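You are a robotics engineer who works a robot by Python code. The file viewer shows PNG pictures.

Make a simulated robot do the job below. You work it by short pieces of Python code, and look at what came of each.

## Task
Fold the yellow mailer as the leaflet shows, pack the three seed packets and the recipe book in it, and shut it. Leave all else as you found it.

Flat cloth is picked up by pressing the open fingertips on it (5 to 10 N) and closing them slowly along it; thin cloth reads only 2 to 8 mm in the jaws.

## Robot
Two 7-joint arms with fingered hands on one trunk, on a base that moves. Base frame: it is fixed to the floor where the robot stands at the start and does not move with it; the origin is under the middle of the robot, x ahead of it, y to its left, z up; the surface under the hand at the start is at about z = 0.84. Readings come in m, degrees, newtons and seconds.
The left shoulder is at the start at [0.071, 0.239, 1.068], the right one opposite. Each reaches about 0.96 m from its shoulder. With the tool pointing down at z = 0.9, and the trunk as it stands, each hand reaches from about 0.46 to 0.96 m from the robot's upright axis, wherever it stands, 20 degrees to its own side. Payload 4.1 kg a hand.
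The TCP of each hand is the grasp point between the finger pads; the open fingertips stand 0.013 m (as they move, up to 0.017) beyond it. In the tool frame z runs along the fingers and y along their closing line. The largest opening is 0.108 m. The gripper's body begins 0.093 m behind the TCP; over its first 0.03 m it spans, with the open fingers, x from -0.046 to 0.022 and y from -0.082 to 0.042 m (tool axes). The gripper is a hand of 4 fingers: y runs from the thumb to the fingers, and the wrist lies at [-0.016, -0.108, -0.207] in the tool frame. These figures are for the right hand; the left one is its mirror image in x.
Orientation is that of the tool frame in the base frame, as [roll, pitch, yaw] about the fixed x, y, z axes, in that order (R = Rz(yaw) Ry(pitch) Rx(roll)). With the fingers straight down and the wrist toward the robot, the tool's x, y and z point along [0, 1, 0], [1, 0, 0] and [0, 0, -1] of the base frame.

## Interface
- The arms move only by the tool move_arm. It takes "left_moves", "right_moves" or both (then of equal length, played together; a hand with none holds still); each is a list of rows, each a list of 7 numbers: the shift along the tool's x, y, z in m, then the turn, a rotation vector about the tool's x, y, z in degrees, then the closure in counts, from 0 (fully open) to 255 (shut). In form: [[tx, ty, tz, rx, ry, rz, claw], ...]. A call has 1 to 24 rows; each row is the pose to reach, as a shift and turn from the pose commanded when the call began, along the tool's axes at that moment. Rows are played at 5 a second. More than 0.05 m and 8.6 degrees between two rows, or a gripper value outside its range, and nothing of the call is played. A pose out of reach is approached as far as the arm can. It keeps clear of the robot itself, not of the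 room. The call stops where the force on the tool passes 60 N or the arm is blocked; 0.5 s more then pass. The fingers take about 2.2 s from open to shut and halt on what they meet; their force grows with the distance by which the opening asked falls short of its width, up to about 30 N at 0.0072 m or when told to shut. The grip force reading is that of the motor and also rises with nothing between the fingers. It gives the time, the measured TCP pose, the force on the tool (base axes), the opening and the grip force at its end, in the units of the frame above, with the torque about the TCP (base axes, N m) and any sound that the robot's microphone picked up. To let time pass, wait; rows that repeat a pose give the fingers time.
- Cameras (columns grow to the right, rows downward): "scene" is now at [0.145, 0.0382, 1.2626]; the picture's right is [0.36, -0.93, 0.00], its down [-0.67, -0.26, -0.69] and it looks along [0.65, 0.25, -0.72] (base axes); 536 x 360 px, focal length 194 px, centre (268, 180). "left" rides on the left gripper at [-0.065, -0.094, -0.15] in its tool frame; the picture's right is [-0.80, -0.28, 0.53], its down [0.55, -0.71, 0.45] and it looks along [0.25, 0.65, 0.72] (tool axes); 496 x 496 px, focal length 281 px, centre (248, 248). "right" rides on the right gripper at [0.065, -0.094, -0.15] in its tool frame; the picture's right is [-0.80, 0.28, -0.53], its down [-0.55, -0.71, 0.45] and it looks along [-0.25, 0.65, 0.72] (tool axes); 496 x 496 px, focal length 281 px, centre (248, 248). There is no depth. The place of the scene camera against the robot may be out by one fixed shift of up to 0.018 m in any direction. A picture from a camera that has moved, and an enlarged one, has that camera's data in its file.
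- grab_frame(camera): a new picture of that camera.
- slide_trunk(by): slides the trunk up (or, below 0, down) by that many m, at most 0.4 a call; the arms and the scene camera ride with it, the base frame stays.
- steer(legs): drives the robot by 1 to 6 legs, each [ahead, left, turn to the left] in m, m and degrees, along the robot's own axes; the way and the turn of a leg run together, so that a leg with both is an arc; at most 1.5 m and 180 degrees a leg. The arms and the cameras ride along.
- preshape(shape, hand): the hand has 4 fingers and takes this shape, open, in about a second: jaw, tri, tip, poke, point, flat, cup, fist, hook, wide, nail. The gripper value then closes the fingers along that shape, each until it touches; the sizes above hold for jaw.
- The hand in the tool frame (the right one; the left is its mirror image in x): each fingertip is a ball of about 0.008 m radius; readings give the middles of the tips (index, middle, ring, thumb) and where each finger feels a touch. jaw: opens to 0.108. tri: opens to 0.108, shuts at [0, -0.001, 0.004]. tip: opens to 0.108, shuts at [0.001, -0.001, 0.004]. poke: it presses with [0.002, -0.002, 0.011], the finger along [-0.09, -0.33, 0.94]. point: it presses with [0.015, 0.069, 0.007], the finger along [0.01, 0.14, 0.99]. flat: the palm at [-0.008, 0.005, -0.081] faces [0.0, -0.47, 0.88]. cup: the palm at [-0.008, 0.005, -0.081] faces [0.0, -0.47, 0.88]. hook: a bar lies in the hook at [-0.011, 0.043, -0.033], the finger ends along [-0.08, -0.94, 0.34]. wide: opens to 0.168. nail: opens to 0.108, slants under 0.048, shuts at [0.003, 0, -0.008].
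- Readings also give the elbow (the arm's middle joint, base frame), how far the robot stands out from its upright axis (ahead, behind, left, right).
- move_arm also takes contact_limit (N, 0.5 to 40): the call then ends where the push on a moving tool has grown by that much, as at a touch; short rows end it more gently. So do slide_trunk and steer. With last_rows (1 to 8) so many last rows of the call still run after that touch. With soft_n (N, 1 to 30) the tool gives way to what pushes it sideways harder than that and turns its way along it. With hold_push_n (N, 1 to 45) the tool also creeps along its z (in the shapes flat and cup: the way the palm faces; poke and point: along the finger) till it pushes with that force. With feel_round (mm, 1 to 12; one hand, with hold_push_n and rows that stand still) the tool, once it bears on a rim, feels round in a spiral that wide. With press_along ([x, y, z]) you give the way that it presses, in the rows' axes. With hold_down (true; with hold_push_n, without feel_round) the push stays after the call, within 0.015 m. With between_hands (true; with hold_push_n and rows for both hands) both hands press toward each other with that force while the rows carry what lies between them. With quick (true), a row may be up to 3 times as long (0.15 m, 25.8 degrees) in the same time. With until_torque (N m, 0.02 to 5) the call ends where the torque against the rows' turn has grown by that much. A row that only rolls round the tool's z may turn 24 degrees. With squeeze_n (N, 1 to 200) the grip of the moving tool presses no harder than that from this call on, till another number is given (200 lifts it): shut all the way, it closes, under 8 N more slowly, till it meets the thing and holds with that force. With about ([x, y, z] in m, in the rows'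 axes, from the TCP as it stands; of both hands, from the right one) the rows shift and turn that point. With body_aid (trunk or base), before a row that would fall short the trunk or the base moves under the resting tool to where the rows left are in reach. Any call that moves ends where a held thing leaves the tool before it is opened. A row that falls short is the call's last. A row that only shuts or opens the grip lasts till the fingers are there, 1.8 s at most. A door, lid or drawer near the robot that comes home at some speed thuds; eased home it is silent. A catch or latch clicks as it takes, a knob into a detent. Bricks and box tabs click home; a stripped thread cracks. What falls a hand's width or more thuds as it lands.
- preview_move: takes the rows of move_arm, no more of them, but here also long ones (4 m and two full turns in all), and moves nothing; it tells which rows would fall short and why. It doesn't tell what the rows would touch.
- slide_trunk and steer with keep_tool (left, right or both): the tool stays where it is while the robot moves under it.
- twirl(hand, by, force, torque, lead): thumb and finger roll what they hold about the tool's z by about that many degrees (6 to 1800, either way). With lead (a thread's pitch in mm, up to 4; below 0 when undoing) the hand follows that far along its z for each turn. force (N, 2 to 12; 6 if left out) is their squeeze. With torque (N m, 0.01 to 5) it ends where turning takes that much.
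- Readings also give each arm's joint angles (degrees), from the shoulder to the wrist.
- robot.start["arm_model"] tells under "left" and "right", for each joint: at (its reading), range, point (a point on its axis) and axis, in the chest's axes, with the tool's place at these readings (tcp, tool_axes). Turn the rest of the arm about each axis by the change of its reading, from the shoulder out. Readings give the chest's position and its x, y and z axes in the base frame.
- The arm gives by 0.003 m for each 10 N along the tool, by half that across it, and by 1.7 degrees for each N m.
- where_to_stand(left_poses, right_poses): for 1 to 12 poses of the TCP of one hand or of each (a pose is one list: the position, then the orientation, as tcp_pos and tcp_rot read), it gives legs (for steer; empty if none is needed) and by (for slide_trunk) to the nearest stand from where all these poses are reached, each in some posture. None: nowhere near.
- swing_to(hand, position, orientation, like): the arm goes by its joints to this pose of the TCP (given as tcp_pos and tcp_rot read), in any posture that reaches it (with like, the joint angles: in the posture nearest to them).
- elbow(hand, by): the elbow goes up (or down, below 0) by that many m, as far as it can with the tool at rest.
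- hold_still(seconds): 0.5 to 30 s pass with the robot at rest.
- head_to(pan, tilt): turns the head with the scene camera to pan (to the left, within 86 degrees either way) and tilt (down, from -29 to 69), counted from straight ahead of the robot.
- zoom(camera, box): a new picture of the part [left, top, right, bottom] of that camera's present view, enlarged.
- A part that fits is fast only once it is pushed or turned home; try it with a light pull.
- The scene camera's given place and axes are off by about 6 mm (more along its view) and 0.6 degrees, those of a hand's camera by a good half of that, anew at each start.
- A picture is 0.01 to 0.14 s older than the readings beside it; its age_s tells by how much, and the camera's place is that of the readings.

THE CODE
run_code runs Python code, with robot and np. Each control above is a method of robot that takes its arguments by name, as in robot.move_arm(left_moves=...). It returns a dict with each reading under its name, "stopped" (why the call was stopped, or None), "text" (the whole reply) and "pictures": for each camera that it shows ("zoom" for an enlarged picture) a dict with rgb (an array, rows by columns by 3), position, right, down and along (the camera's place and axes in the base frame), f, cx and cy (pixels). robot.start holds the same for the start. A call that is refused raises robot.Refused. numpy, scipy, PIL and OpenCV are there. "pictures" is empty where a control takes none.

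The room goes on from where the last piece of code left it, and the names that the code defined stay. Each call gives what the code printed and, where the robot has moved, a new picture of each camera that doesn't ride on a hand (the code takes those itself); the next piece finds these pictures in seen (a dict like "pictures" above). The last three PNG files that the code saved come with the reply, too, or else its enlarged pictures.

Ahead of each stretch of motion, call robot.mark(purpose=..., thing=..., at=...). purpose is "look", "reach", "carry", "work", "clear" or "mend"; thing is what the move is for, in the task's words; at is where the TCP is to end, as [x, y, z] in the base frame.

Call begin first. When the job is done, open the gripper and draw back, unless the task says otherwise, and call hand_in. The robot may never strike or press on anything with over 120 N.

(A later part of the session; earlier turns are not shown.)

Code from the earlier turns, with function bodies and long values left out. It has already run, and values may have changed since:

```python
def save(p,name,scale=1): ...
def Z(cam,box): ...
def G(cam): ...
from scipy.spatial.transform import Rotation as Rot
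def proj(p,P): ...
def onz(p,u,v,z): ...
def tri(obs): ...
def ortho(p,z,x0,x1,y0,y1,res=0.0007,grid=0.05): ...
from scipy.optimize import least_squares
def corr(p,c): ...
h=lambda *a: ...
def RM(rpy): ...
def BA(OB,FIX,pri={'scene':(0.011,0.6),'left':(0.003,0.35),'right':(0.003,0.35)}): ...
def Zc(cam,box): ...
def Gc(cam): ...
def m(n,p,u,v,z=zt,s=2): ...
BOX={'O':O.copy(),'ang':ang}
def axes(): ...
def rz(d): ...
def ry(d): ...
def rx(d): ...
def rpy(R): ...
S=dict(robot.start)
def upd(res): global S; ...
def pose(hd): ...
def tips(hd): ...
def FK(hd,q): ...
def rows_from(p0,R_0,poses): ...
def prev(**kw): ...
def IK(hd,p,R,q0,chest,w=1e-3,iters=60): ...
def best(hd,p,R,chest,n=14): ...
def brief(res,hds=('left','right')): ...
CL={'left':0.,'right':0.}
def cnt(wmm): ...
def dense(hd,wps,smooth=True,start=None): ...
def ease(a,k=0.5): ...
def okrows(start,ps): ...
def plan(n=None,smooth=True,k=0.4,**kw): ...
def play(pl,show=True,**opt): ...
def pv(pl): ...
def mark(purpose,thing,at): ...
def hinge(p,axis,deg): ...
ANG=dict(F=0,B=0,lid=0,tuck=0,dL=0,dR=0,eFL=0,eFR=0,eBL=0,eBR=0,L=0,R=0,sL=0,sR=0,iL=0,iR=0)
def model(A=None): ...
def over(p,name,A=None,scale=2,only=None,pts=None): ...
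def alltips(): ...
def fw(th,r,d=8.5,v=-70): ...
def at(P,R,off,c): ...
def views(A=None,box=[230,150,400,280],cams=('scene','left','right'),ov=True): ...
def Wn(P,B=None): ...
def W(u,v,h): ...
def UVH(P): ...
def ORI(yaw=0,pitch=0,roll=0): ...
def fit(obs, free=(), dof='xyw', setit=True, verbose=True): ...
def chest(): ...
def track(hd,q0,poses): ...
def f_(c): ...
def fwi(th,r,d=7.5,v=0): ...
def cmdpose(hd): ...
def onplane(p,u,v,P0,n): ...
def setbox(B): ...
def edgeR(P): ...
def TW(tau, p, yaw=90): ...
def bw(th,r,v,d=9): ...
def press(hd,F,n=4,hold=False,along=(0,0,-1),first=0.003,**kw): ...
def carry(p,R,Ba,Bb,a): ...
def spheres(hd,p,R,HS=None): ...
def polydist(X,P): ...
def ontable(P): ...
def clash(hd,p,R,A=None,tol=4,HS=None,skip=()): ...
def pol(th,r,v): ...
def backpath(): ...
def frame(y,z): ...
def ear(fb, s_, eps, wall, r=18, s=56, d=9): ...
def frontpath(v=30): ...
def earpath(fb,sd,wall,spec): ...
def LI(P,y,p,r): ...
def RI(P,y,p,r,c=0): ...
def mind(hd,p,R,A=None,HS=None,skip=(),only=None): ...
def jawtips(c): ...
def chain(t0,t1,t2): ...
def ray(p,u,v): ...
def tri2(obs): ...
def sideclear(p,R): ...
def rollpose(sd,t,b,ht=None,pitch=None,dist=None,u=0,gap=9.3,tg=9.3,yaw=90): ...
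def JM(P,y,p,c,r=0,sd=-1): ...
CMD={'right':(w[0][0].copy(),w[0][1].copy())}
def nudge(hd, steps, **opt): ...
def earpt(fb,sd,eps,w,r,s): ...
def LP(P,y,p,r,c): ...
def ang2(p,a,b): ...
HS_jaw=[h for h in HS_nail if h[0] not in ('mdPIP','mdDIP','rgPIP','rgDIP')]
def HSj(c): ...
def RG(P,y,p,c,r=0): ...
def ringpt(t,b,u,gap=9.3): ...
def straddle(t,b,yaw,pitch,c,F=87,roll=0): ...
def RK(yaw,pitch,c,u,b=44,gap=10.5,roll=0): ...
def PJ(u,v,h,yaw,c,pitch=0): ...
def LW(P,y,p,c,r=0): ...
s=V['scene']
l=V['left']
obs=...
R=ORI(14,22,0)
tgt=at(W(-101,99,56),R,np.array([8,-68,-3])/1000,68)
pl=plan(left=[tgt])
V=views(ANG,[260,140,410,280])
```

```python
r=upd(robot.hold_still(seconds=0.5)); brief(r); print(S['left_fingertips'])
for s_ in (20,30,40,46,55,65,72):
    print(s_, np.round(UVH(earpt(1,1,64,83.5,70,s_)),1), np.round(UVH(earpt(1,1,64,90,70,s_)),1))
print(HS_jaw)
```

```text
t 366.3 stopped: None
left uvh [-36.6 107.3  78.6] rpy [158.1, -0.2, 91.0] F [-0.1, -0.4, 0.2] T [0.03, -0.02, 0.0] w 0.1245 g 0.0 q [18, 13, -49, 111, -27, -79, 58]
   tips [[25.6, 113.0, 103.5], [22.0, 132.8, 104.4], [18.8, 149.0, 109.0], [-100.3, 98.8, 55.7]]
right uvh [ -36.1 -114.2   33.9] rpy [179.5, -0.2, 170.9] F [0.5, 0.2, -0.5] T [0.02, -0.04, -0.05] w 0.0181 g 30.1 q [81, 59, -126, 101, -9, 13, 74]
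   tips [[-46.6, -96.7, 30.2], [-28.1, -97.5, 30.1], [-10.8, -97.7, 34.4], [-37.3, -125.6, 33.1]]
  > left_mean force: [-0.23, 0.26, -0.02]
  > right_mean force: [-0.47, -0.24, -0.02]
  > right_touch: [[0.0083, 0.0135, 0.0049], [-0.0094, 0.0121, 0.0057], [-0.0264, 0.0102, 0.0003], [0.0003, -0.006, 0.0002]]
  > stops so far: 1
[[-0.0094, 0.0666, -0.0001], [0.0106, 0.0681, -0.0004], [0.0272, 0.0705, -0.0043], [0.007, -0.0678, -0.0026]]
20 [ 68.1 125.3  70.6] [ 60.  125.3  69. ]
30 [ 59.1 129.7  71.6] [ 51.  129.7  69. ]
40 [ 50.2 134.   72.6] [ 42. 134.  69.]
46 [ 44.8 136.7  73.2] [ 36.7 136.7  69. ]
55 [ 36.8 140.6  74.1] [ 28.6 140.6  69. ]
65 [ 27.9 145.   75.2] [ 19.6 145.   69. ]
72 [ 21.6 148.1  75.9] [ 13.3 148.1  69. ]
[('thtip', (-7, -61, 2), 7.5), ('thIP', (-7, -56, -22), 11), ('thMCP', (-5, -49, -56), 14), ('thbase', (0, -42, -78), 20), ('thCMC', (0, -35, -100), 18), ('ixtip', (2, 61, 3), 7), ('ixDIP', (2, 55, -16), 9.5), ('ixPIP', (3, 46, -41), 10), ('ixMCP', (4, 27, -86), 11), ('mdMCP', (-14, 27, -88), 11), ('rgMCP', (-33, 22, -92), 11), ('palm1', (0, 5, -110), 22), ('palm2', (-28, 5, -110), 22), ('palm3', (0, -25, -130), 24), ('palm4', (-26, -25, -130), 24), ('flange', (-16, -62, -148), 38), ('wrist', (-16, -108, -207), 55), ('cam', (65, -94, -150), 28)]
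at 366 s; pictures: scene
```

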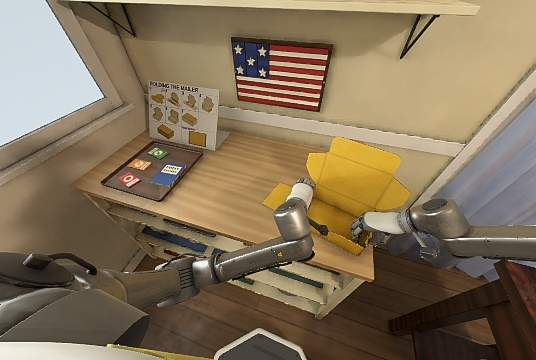

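```python
def widetips(c):
    # left hand, tool frame: middle tip and thumb tip
    d=(68-c)*0.33
    return np.array([10.6,68.1+d,-0.4-0.25*d])/1000, np.array([7,-67.8-d,-2.6-0.25*d])/1000
def span(T,Mp):
    D=np.array(Mp,float)-np.array(T,float); dist=np.linalg.norm(D); c=68-(dist-136)/0.66
    m,t=widetips(c); d=(m-t)*1000
    def res(x): return BOX['R'].T@ORI(x[0],x[1],0)@d-D
    s=least_squares(res,[14,22]); R=ORI(*s.x,0)
    return at(W(*T),R,t,c),np.round(s.x,1)
t1,a=span((-93,99,42),(43,130,90)); t2,a2=span((-91,99,31),(43,130,77))
print(a,t1[2],a2,t2[2])
mark('reach','front wall and back-left ear of the mailer',t2[0])
r=play(plan(left=[t1],n=2)); r=play(plan(left=[t2],n=4),contact_limit=2.5)
CMD['left']=pose('left')
V=views(ANG,[260,140,410,280])
```

```text
[11.4 19.8] 50.551362399775456 [11.5 19.4] 54.32184305566388
t 367.2 stopped: None
left uvh [-23.3 106.5  63.7] rpy [160.2, 0.2, 88.5] F [-0.7, 0.2, 0.3] T [-0.03, -0.02, 0.01] w 0.134 g 0.1 q [19, 13, -48, 108, -23, -76, 56]
   tips [[45.1, 112.0, 91.8], [43.2, 130.5, 92.6], [38.5, 146.7, 96.7], [-94.9, 100.7, 43.1]]
  > left_touch: [-, -, -, [0.0017, -0.0555, -0.032]]
  > right_touch: [[0.0094, 0.0132, 0.0045], [-0.0084, 0.0122, 0.0046], [-0.0265, 0.01, -0.0003], [0.0, -0.0058, 0.0019]]
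  > left joints allow a turn about the tool's z of: [330.0, -40.0]
  > stops so far: 1
t 368.7 stopped: None
left uvh [-21.7 106.6  51.3] rpy [160.6, 0.3, 88.4] F [0.0, -0.4, 1.5] T [0.02, -0.08, 0.05] w 0.1322 g 0.1 q [19, 14, -49, 106, -23, -74, 58]
   tips [[45.6, 112.5, 79.2], [43.6, 129.5, 78.7], [39.0, 146.2, 83.3], [-92.1, 101.4, 31.6]]
  > left_touch: [-, [0.0106, 0.0776, 0.0059], -, -]
  > right_touch: [[0.0089, 0.0132, 0.0056], [-0.009, 0.012, 0.0051], [-0.0269, 0.0087, -0.0004], [-0.0009, -0.0065, 0.0012]]
  > left joints allow a turn about the tool's z of: [330.0, -40.0]
  > stops so far: 1
at 369 s; pictures: scene, a.png, b.png, c.png
```

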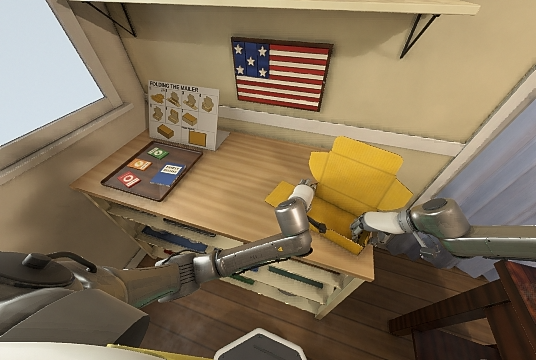

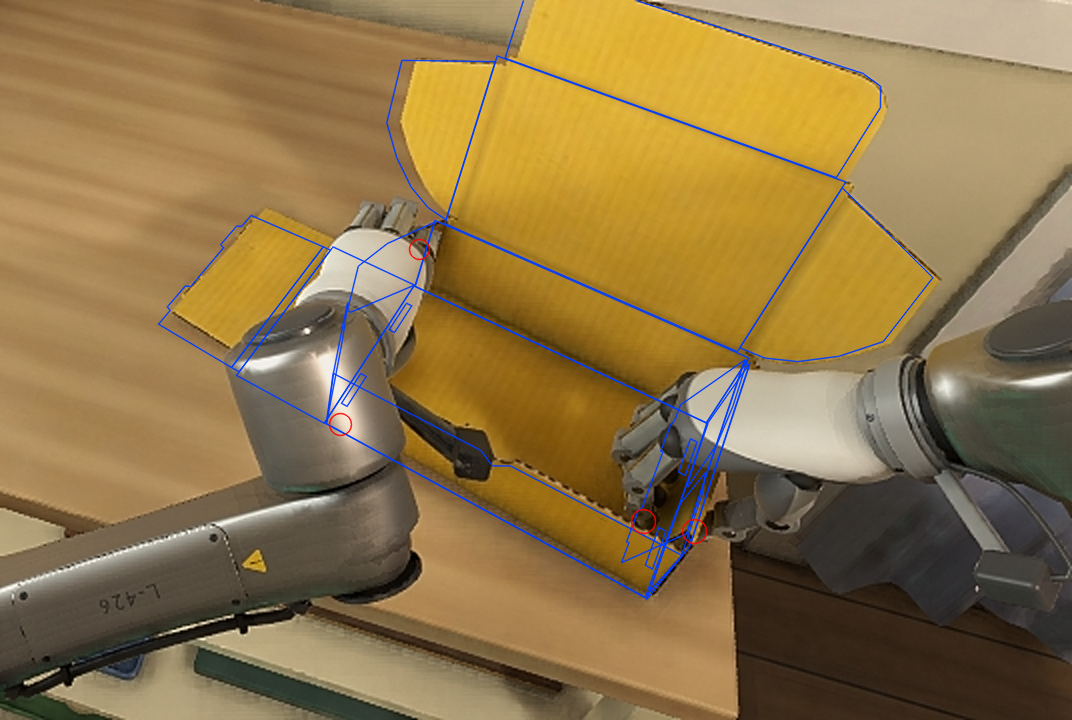

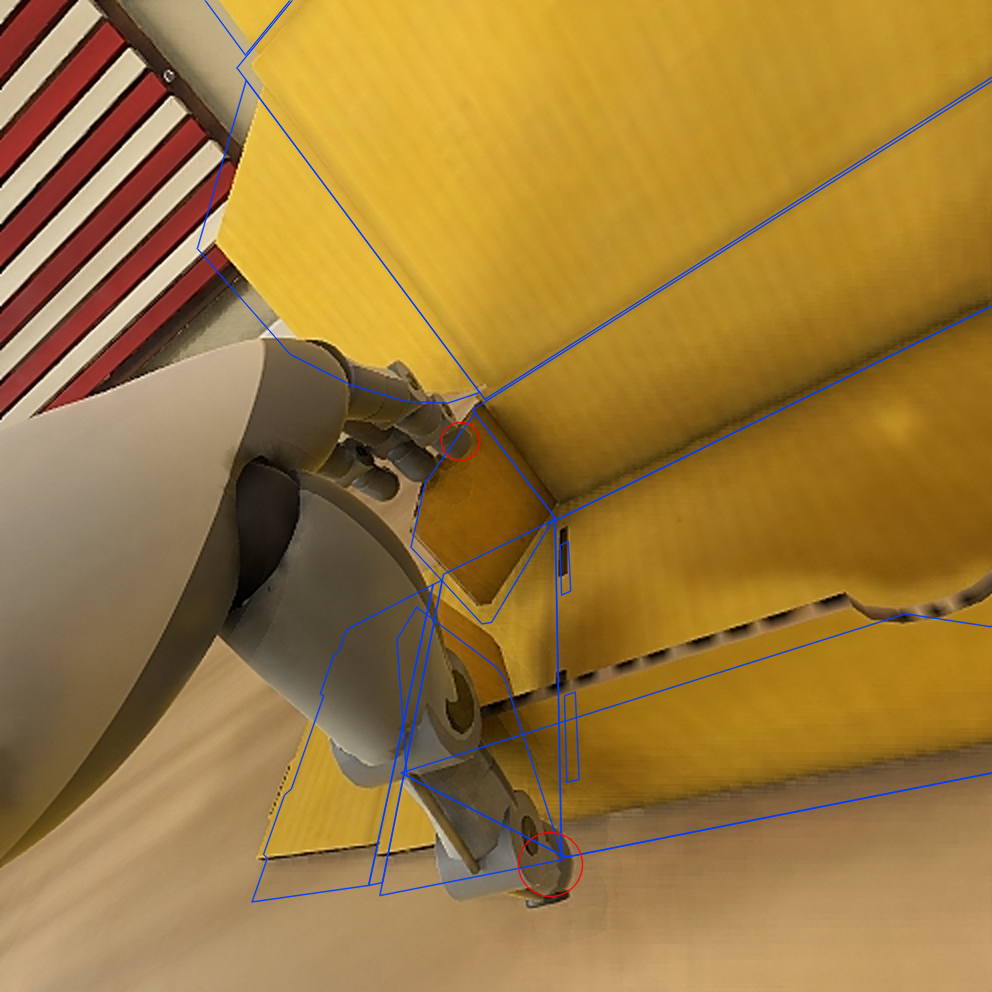

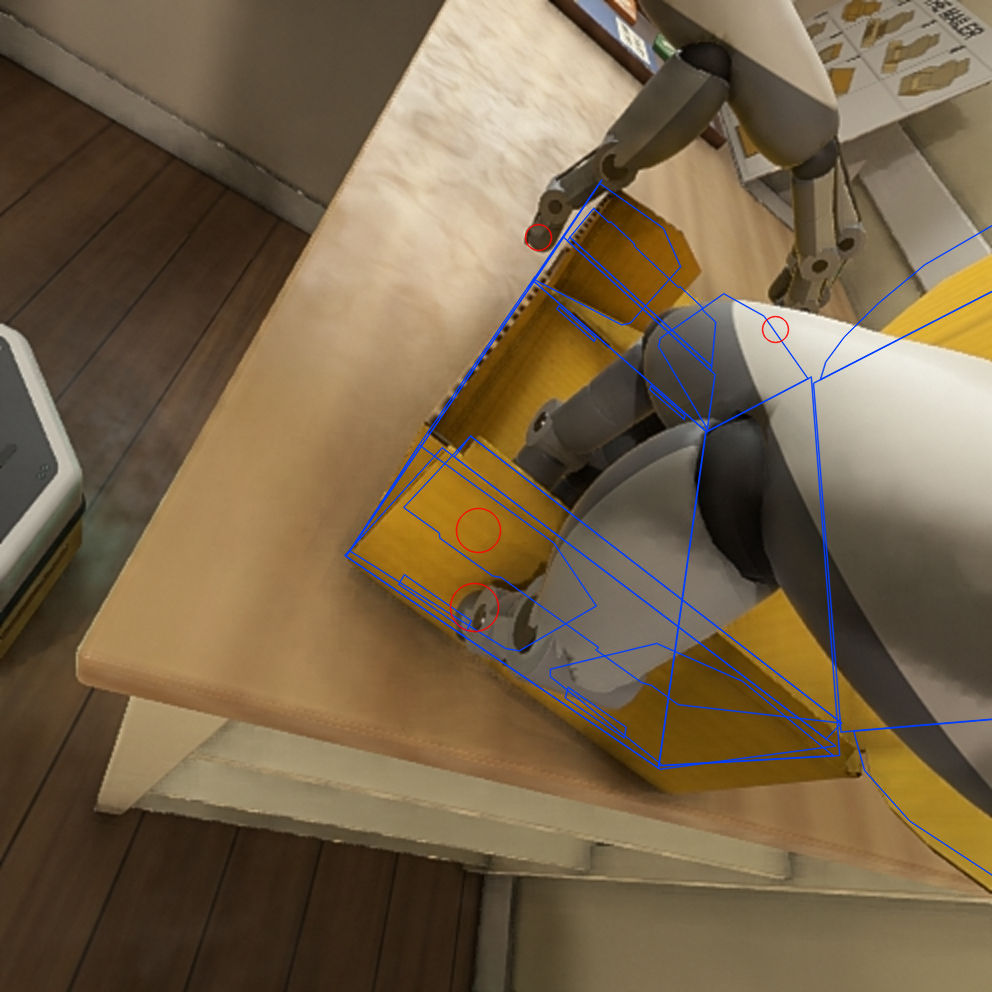

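```python
s=V['scene']; l=V['left']
obs=[(s,265,209,'iL',10),(s,173,316,'iL',1),(s,414,63,'dL',5),(s,852,187,'lid',1),(s,938,277,'dR',5),(s,650,601,'base',0),(s,517,460,'F',2),(l,846,598,'F',4),(l,482,403,'B',2)]
fit(obs,free=('F','B'),dof='xyw')
brief(S)
over(V['scene'],'a.png',ANG,pts=alltips())
z=Zc('left',[150,170,330,350]); over(z,'b.png',ANG,pts=alltips())
z=Zc('right',[230,50,380,200]); save(z,'c.png',2)
```

```text
O [ 0.6023 -0.0701  0.8415] rpy [  0.       0.     -15.7015] {'F': np.float64(89.3), 'B': np.float64(82.3)} res [ 4. 11.  9.  2.  7. 13. 12.  8.  5.]
t 368.7 stopped: None
left uvh [-27.2 104.   51.3] rpy [160.6, 0.3, 88.4] F [0.0, -0.4, 1.5] T [0.02, -0.08, 0.05] w 0.1322 g 0.1 q [19, 14, -49, 106, -23, -74, 58]
   tips [[39.7, 113.1, 79.2], [36.8, 130.0, 78.7], [31.4, 146.4, 83.3], [-97.3, 95.5, 31.6]]
right uvh [ -31.1 -117.2   33.9] rpy [179.6, -0.1, 170.6] F [0.5, 0.0, 0.0] T [0.04, -0.06, -0.17] w 0.0181 g 30.6 q [81, 59, -126, 101, -8, 12, 75]
   tips [[-42.3, -100.1, 30.1], [-23.3, -99.2, 29.4], [-4.9, -98.4, 34.7], [-31.8, -128.6, 33.1]]
  > left_touch: [-, [0.0106, 0.0776, 0.0059], -, -]
  > right_touch: [[0.0089, 0.0132, 0.0056], [-0.009, 0.012, 0.0051], [-0.0269, 0.0087, -0.0004], [-0.0009, -0.0065, 0.0012]]
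  > left joints allow a turn about the tool's z of: [330.0, -40.0]
  > stops so far: 1
at 369 s; pictures: a.png, b.png, c.png
```

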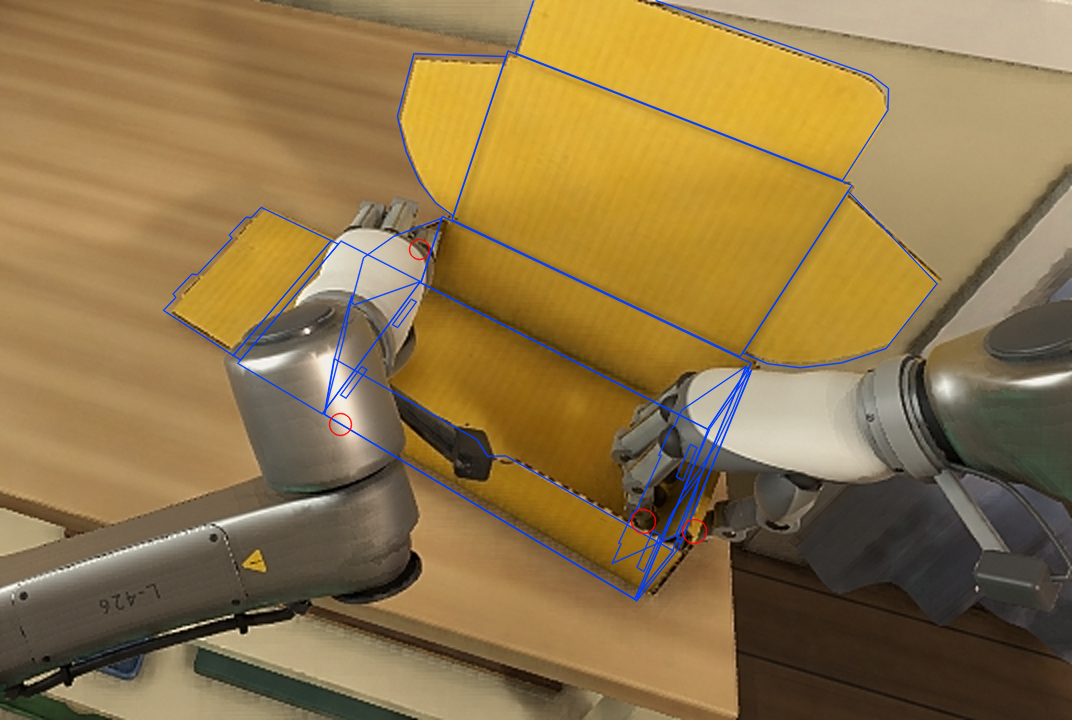

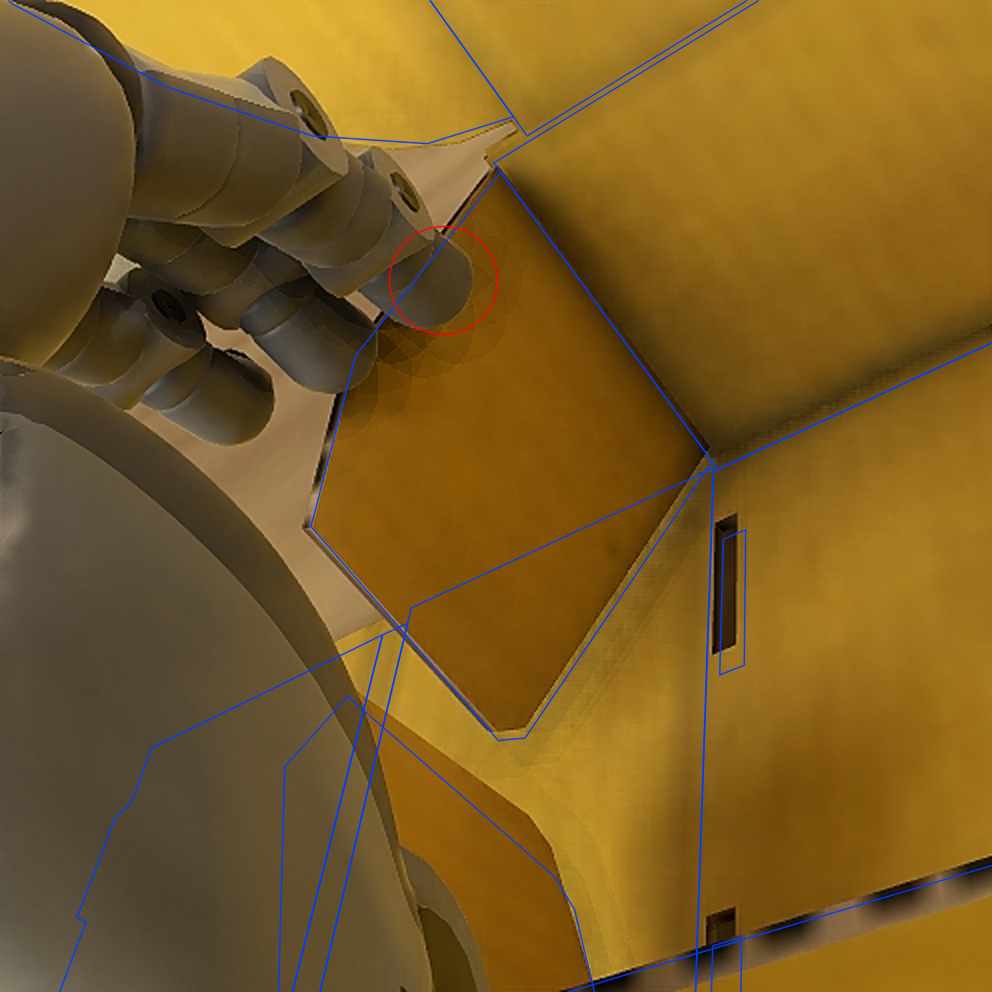

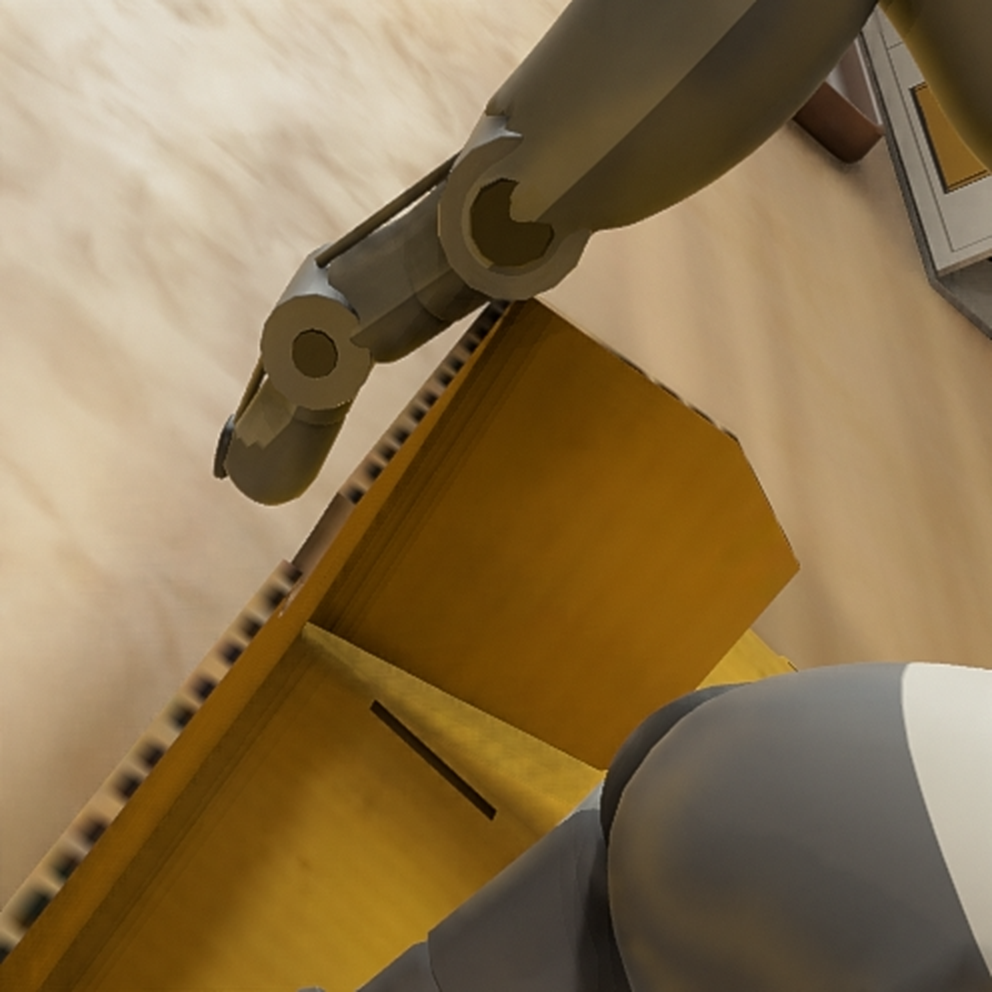

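```python
mark('work','right side wall of the mailer',CMD['right'][0]+BOX['R']@np.array([0,7,0])/1000)
r=nudge('right',[(0,0,0,228),(0,0.5,0,210),(0,3.5,0,194),(0,7,0,177),(0,7,0,177)])
def swing(hd,piv,dp,dsh,c,base=None):
    # turn the commanded pose about the box-frame point piv, lowering the fingers by dp degrees about the tool's x
    p,R=base or CMD[hd]; ax=R[:,0]; Q=Rot.from_rotvec(ax*np.radians(dp)).as_matrix(); P=W(*piv)
    return (P+Q@(p-P)+BOX['R']@np.array(dsh)/1000,Q@R,c)
t=swing('left',(-80,95,70),3,(-1.5,1.5,0),CL['left']+12)
m,th=widetips(t[2]); print(np.round(UVH(t[0]+t[1]@m),1),np.round(UVH(t[0]+t[1]@th),1))
mark('work','back wall of the mailer',t[0])
if UVH(t[0]+t[1]@m)[2]<78:
    r=play(plan(left=[t],n=5),contact_limit=7); CMD['left']=t[:2]
V=views(ANG,[260,140,410,280])
```

```text
t 370.9 stopped: None
right uvh [ -31.8 -109.8   34.7] rpy [179.6, -0.1, 171.0] F [0.0, 0.9, 2.3] T [0.02, -0.01, 0.0] w 0.0356 g 0.1 q [82, 58, -126, 101, -8, 12, 75]
   tips [[-42.4, -85.3, 30.6], [-26.1, -83.6, 30.9], [-6.8, -82.8, 34.7], [-26.9, -134.3, 31.6]]
  > right_touch: [[0.009, 0.0199, 0.0078], [-0.0083, 0.0176, 0.0069], -, -]
  > right joints allow a turn about the tool's z of: [160.0, -290.0]
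  > stops so far: 1
[ 31.4 131.6  68.4] [-95.8  95.8  31.8]
t 372.4 stopped: None
left uvh [-29.  104.8  48.1] rpy [163.5, 0.6, 88.4] F [0.1, -0.5, 0.0] T [-0.05, 0.03, 0.01] w 0.1245 g 0.1 q [20, 14, -48, 107, -19, -76, 56]
   tips [[36.7, 112.8, 68.8], [32.9, 131.6, 67.4], [28.5, 147.3, 72.6], [-95.2, 97.0, 31.0]]
  > right_touch: [[0.0093, 0.0167, 0.0055], -, -, [-0.0014, -0.0132, 0.0035]]
  > left joints allow a turn about the tool's z of: [320.0, -40.0]
  > stops so far: 1
at 373 s; pictures: scene, a.png, b.png, c.png
```

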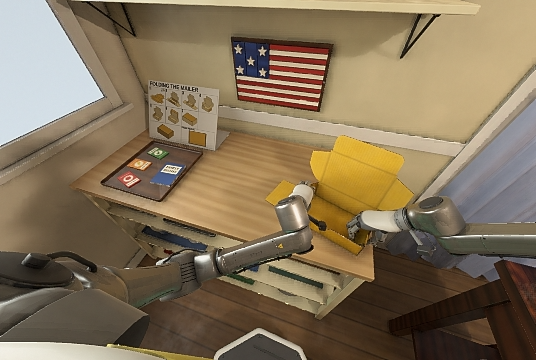

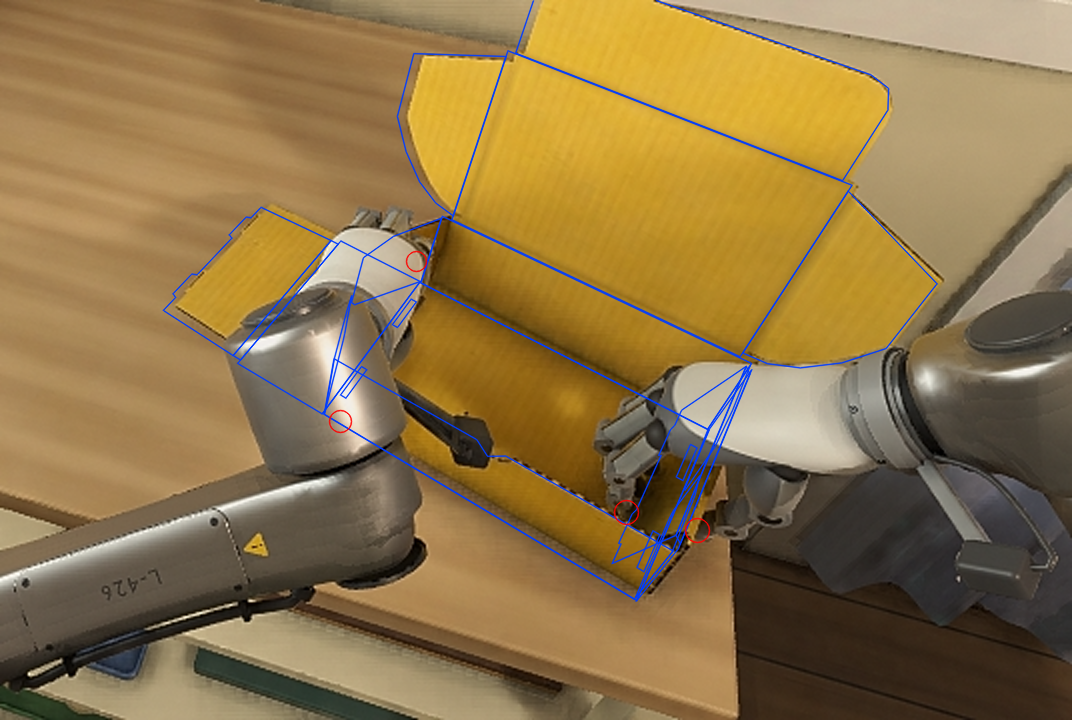

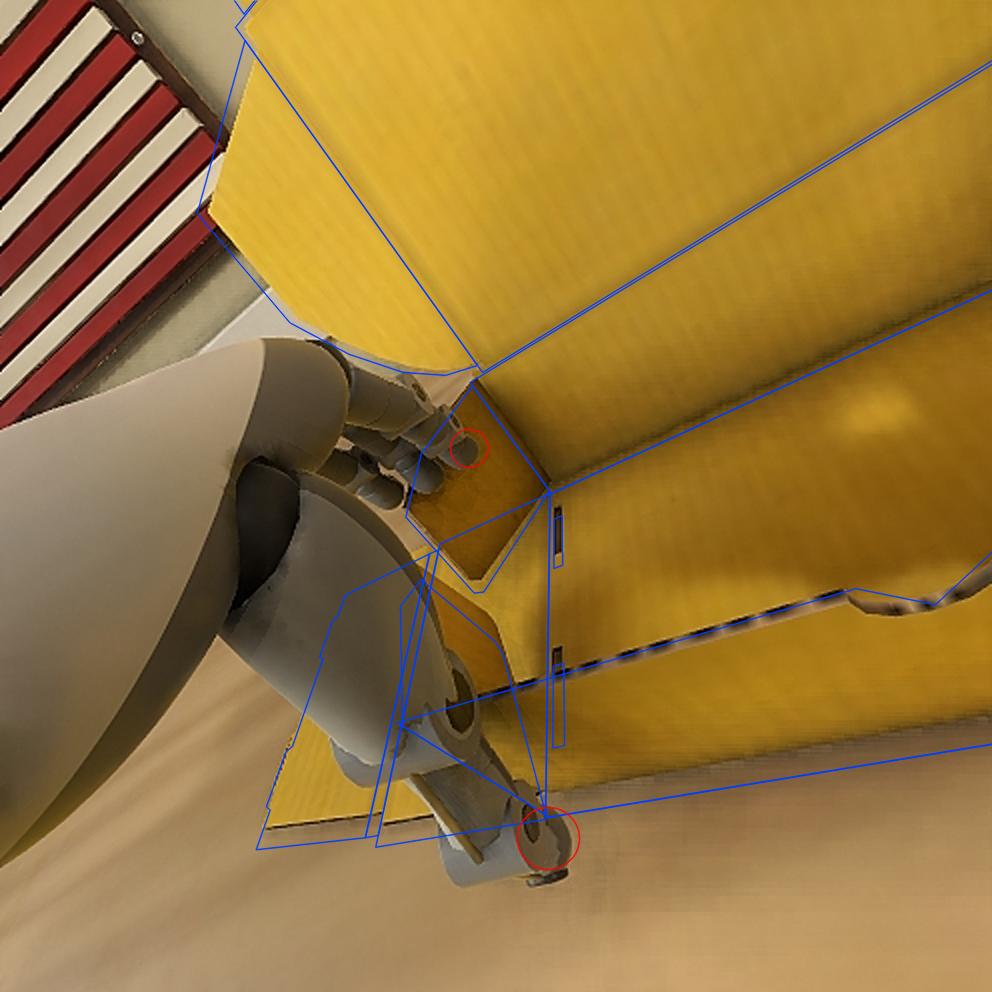

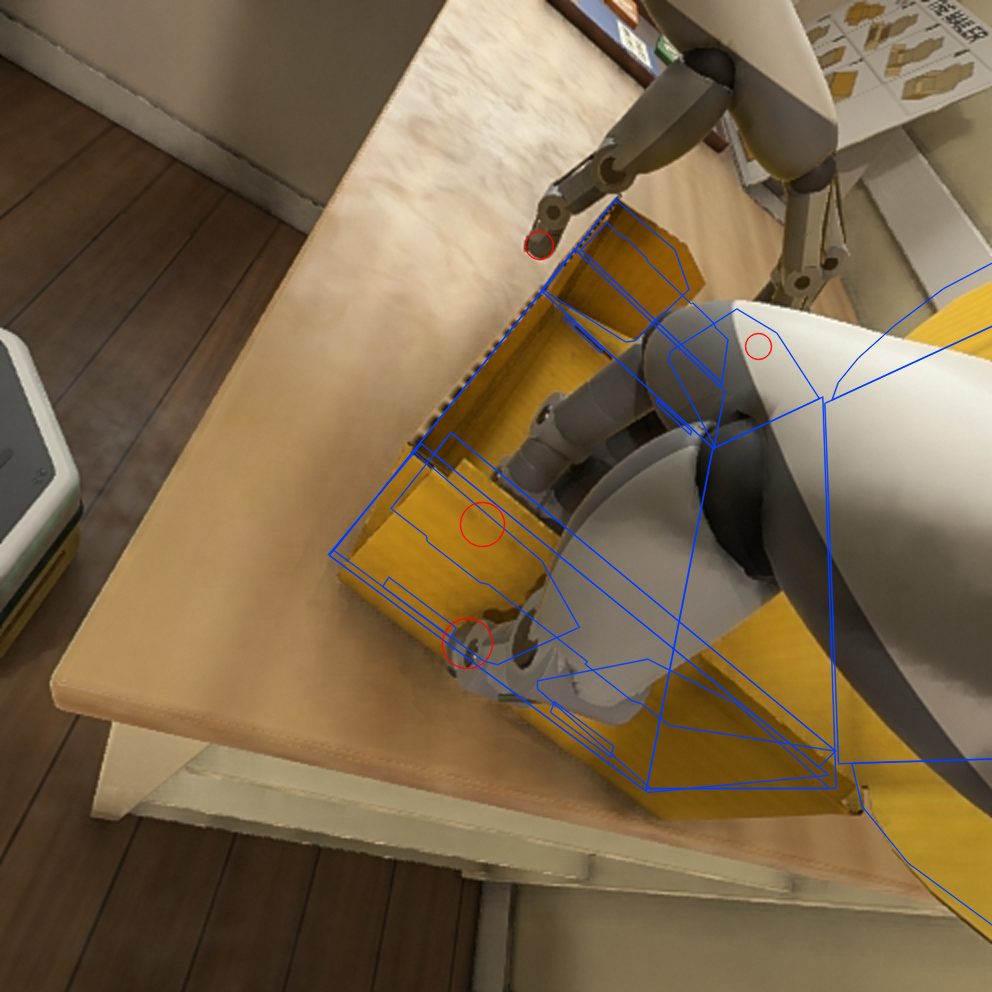

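```python
s=V['scene']; l=V['left']
obs=[(s,272,206,'iL',10),(s,176,309,'iL',1),(s,422,57,'dL',5),(s,855,185,'lid',1),(s,943,278,'dR',5),(s,650,600,'base',0),(s,515,458,'F',2),(s,517,52,'lid',2)]
fit(obs,free=('F','B'),dof='xyw')
r=upd(robot.hold_still(seconds=0.5)); brief(r)
over(V['scene'],'a.png',ANG,pts=alltips())
z=Zc('left',[150,170,310,330]); over(z,'b.png',ANG,pts=tips('left')); zl=z
z=Zc('right',[160,190,310,340]); save(z,'c.png',2)
```

```text
O [ 0.6077 -0.0767  0.8415] rpy [  0.       0.     -15.3506] {'F': np.float64(85.5), 'B': np.float64(83.3)} res [3. 3. 4. 7. 6. 4. 0. 2.]
t 373.1 stopped: None
left uvh [-35.5 110.1  47.9] rpy [163.5, 0.6, 88.4] F [0.4, -0.1, -0.3] T [0.01, 0.0, 0.0] w 0.1246 g 0.0 q [20, 14, -48, 107, -19, -76, 56]
   tips [[30.3, 117.7, 68.6], [26.6, 136.5, 67.2], [22.3, 152.2, 72.4], [-102.7, 101.2, 30.9]]
right uvh [ -39.6 -104.6   34.8] rpy [179.6, -0.1, 171.0] F [0.2, 0.7, 1.0] T [0.04, 0.03, 0.01] w 0.0297 g 0.6 q [82, 58, -126, 101, -8, 12, 75]
   tips [[-50.7, -83.2, 31.3], [-32.2, -81.7, 31.3], [-14.2, -83.1, 34.7], [-35.9, -127.3, 31.8]]
  > left_mean force: [0.14, 0.16, -0.31]
  > right_mean force: [0.06, 0.38, 0.5]
  > right_touch: [[0.0104, 0.0173, 0.0064], -, -, [-0.0022, -0.0148, 0.0036]]
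  > stops so far: 1
at 373 s; pictures: scene, a.png, b.png, c.png
```

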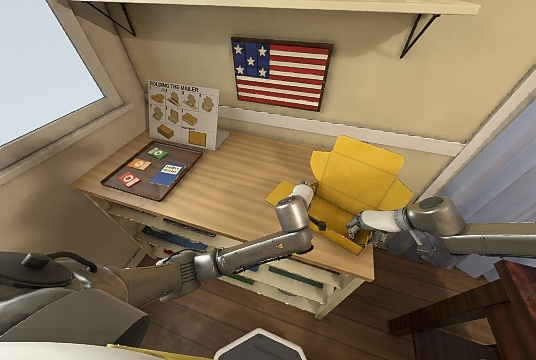

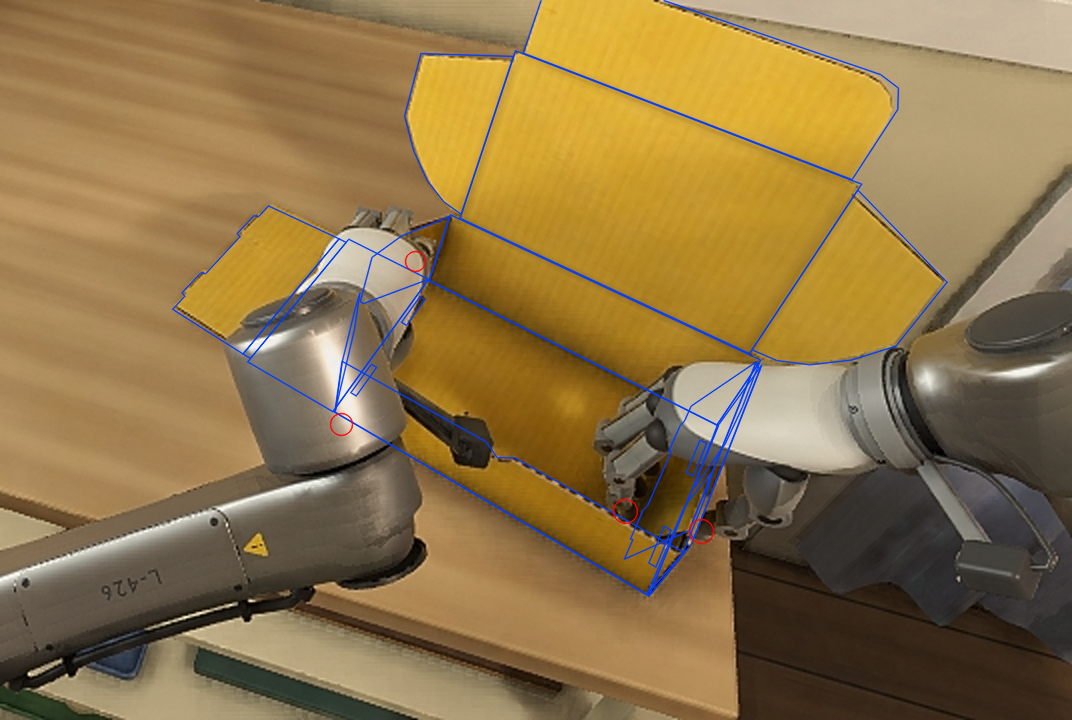

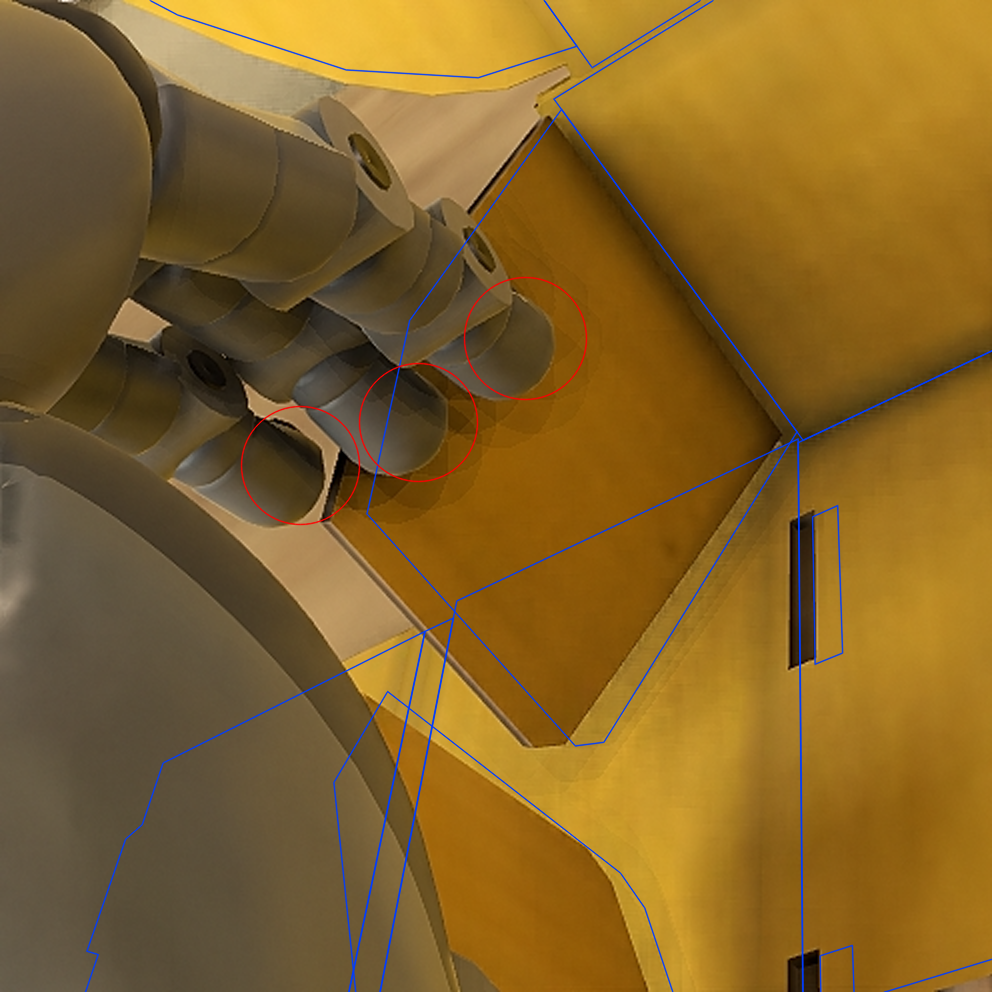

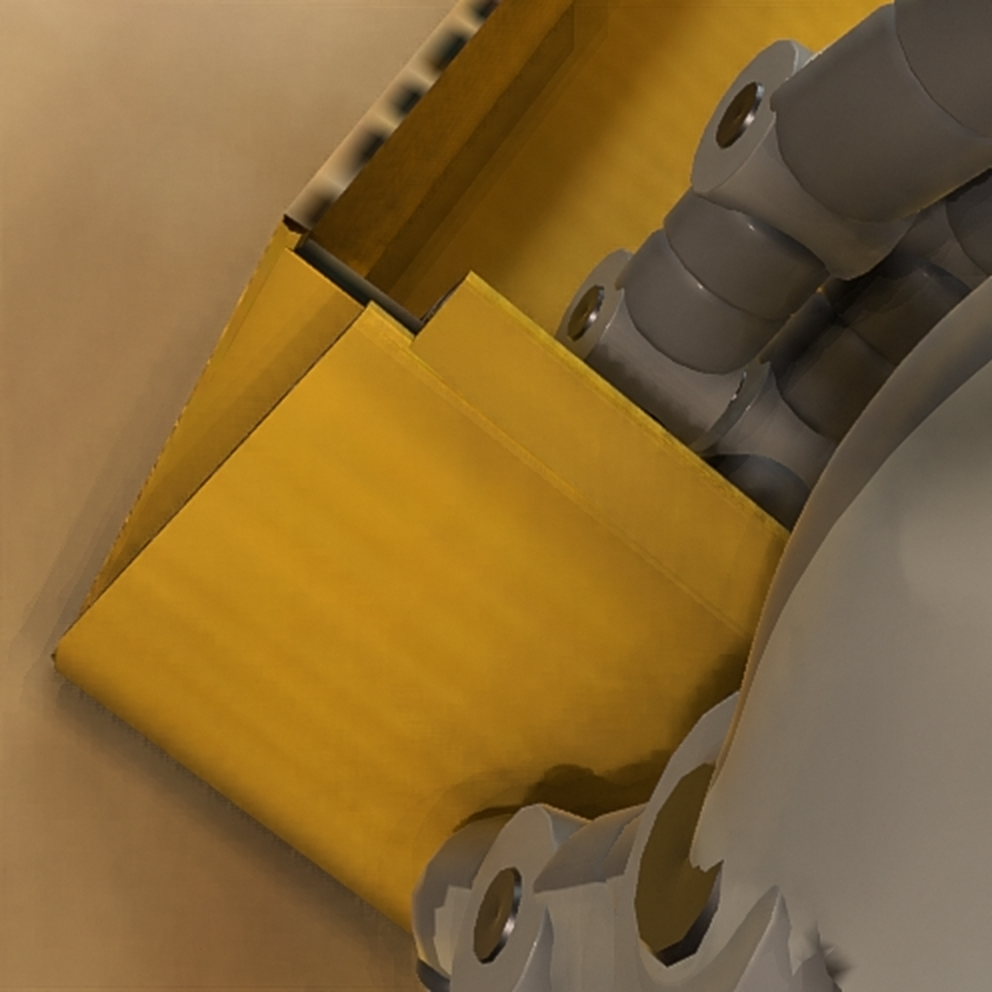

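```python
pr=V['right']; p,R=pose('left')
def intool(pic,u,v,x0,p,R):
    d=np.array(ray(pic,u/2,v/2)); 
    if d.ndim>1: d=d[-1]
    o=R.T@(pic['position']-p); dd=R.T@d; k=(x0-o[0])/dd[0]; return (o+k*dd)*1000
for nm,(u,v),x0 in (('tip',(540,243),.007),('IP',(553,212),0.0),('MCP',(612,168),-.002),('CMC',(705,62),0),('ixDIP',(803,283),-.016),('ixPIP',(835,262),-.016)):
    q=intool(pr,u,v,x0,p,R); print(nm,np.round(q),np.round(UVH(p+R@q/1000)))
print(S['left_fingertips'])
```

```text
tip [  7. -68.  -5.] [-102.  101.   33.]
IP [  0. -68. -27.] [-106.   93.   54.]
MCP [ -2. -49. -57.] [-96.  94.  89.]
CMC [   0.  -30. -107.] [-93.  97. 142.]
ixDIP [-16.  62. -45.] [ 13. 106. 109.]
ixPIP [-16.  68. -60.] [ 15. 107. 125.]
[[-0.0085, 0.0689, -0.0011], [0.0107, 0.0694, 0.0003], [0.0269, 0.0705, -0.005], [0.0075, -0.0694, -0.0029]]
at 373 s; pictures: none, as the robot has not moved
```

```python
def ringoff(c):
    a=np.clip((68-c)/68,-1,1); return np.array([27.2+1.8*a,70.5+13*a,-4.3-12*a])/1000
def LR(u,v,h,yaw,pitch,c,roll=0): return at(W(u,v,h),ORI(yaw,pitch,roll),ringoff(c),c)
w=[LR(27,150,90,11,14,56),LR(50.5,139.5,91,7,10,34)]
w3=LR(50.5,139.5,77,7,8,34)
mark('reach','back-left ear of the mailer',w3[0])
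r=play(plan(left=w,n=6))
r=play(plan(left=[w3],n=4),contact_limit=2.5)
print(S['left_fingertips']); CMD['left']=pose('left')
over(Zc('scene',[260,140,410,280]),'a.png',ANG,pts=alltips())
z=Zc('left',[150,150,310,310]); over(z,'b.png',ANG,pts=tips('left'))
z=Zc('right',[230,50,430,250]); save(z,'c.png',2)
```

```text
t 374.8 stopped: None
left uvh [-18.8 103.2  67.8] rpy [170.2, -0.3, 81.6] F [0.0, -0.3, -0.2] T [0.03, 0.02, -0.02] w 0.145 g 0.1 q [26, 14, -45, 108, -6, -81, 48]
   tips [[59.1, 103.7, 90.3], [56.7, 123.2, 89.1], [54.6, 140.2, 93.2], [-100.0, 103.2, 61.5]]
  > right_touch: [[0.01, 0.0171, 0.0072], -, -, [-0.0032, -0.0155, 0.0025]]
  > left joints allow a turn about the tool's z of: [260.0, -60.0]
  > stops so far: 1
t 376.8 stopped: None
left uvh [-21.8 102.5  57.2] rpy [172.0, 0.1, 81.5] F [-1.0, -0.5, 1.0] T [-0.03, 0.02, 0.02] w 0.1462 g 0.1 q [26, 14, -45, 106, -4, -81, 48]
   tips [[56.7, 103.0, 77.3], [54.4, 122.6, 76.0], [52.4, 139.6, 79.9], [-103.8, 102.6, 53.7]]
  > left_touch: [-, -, -, [0.0041, -0.0564, -0.0246]]
  > right_touch: [[0.0086, 0.0167, 0.0069], -, -, [-0.003, -0.0164, 0.0035]]
  > left joints allow a turn about the tool's z of: [250.0, -60.0]
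  > stops so far: 1
[[-0.0089, 0.0801, -0.009], [0.0108, 0.0799, -0.0078], [0.0279, 0.0805, -0.0117], [0.0099, -0.0811, -0.0079]]
at 377 s; pictures: scene, a.png, b.png, c.png
```

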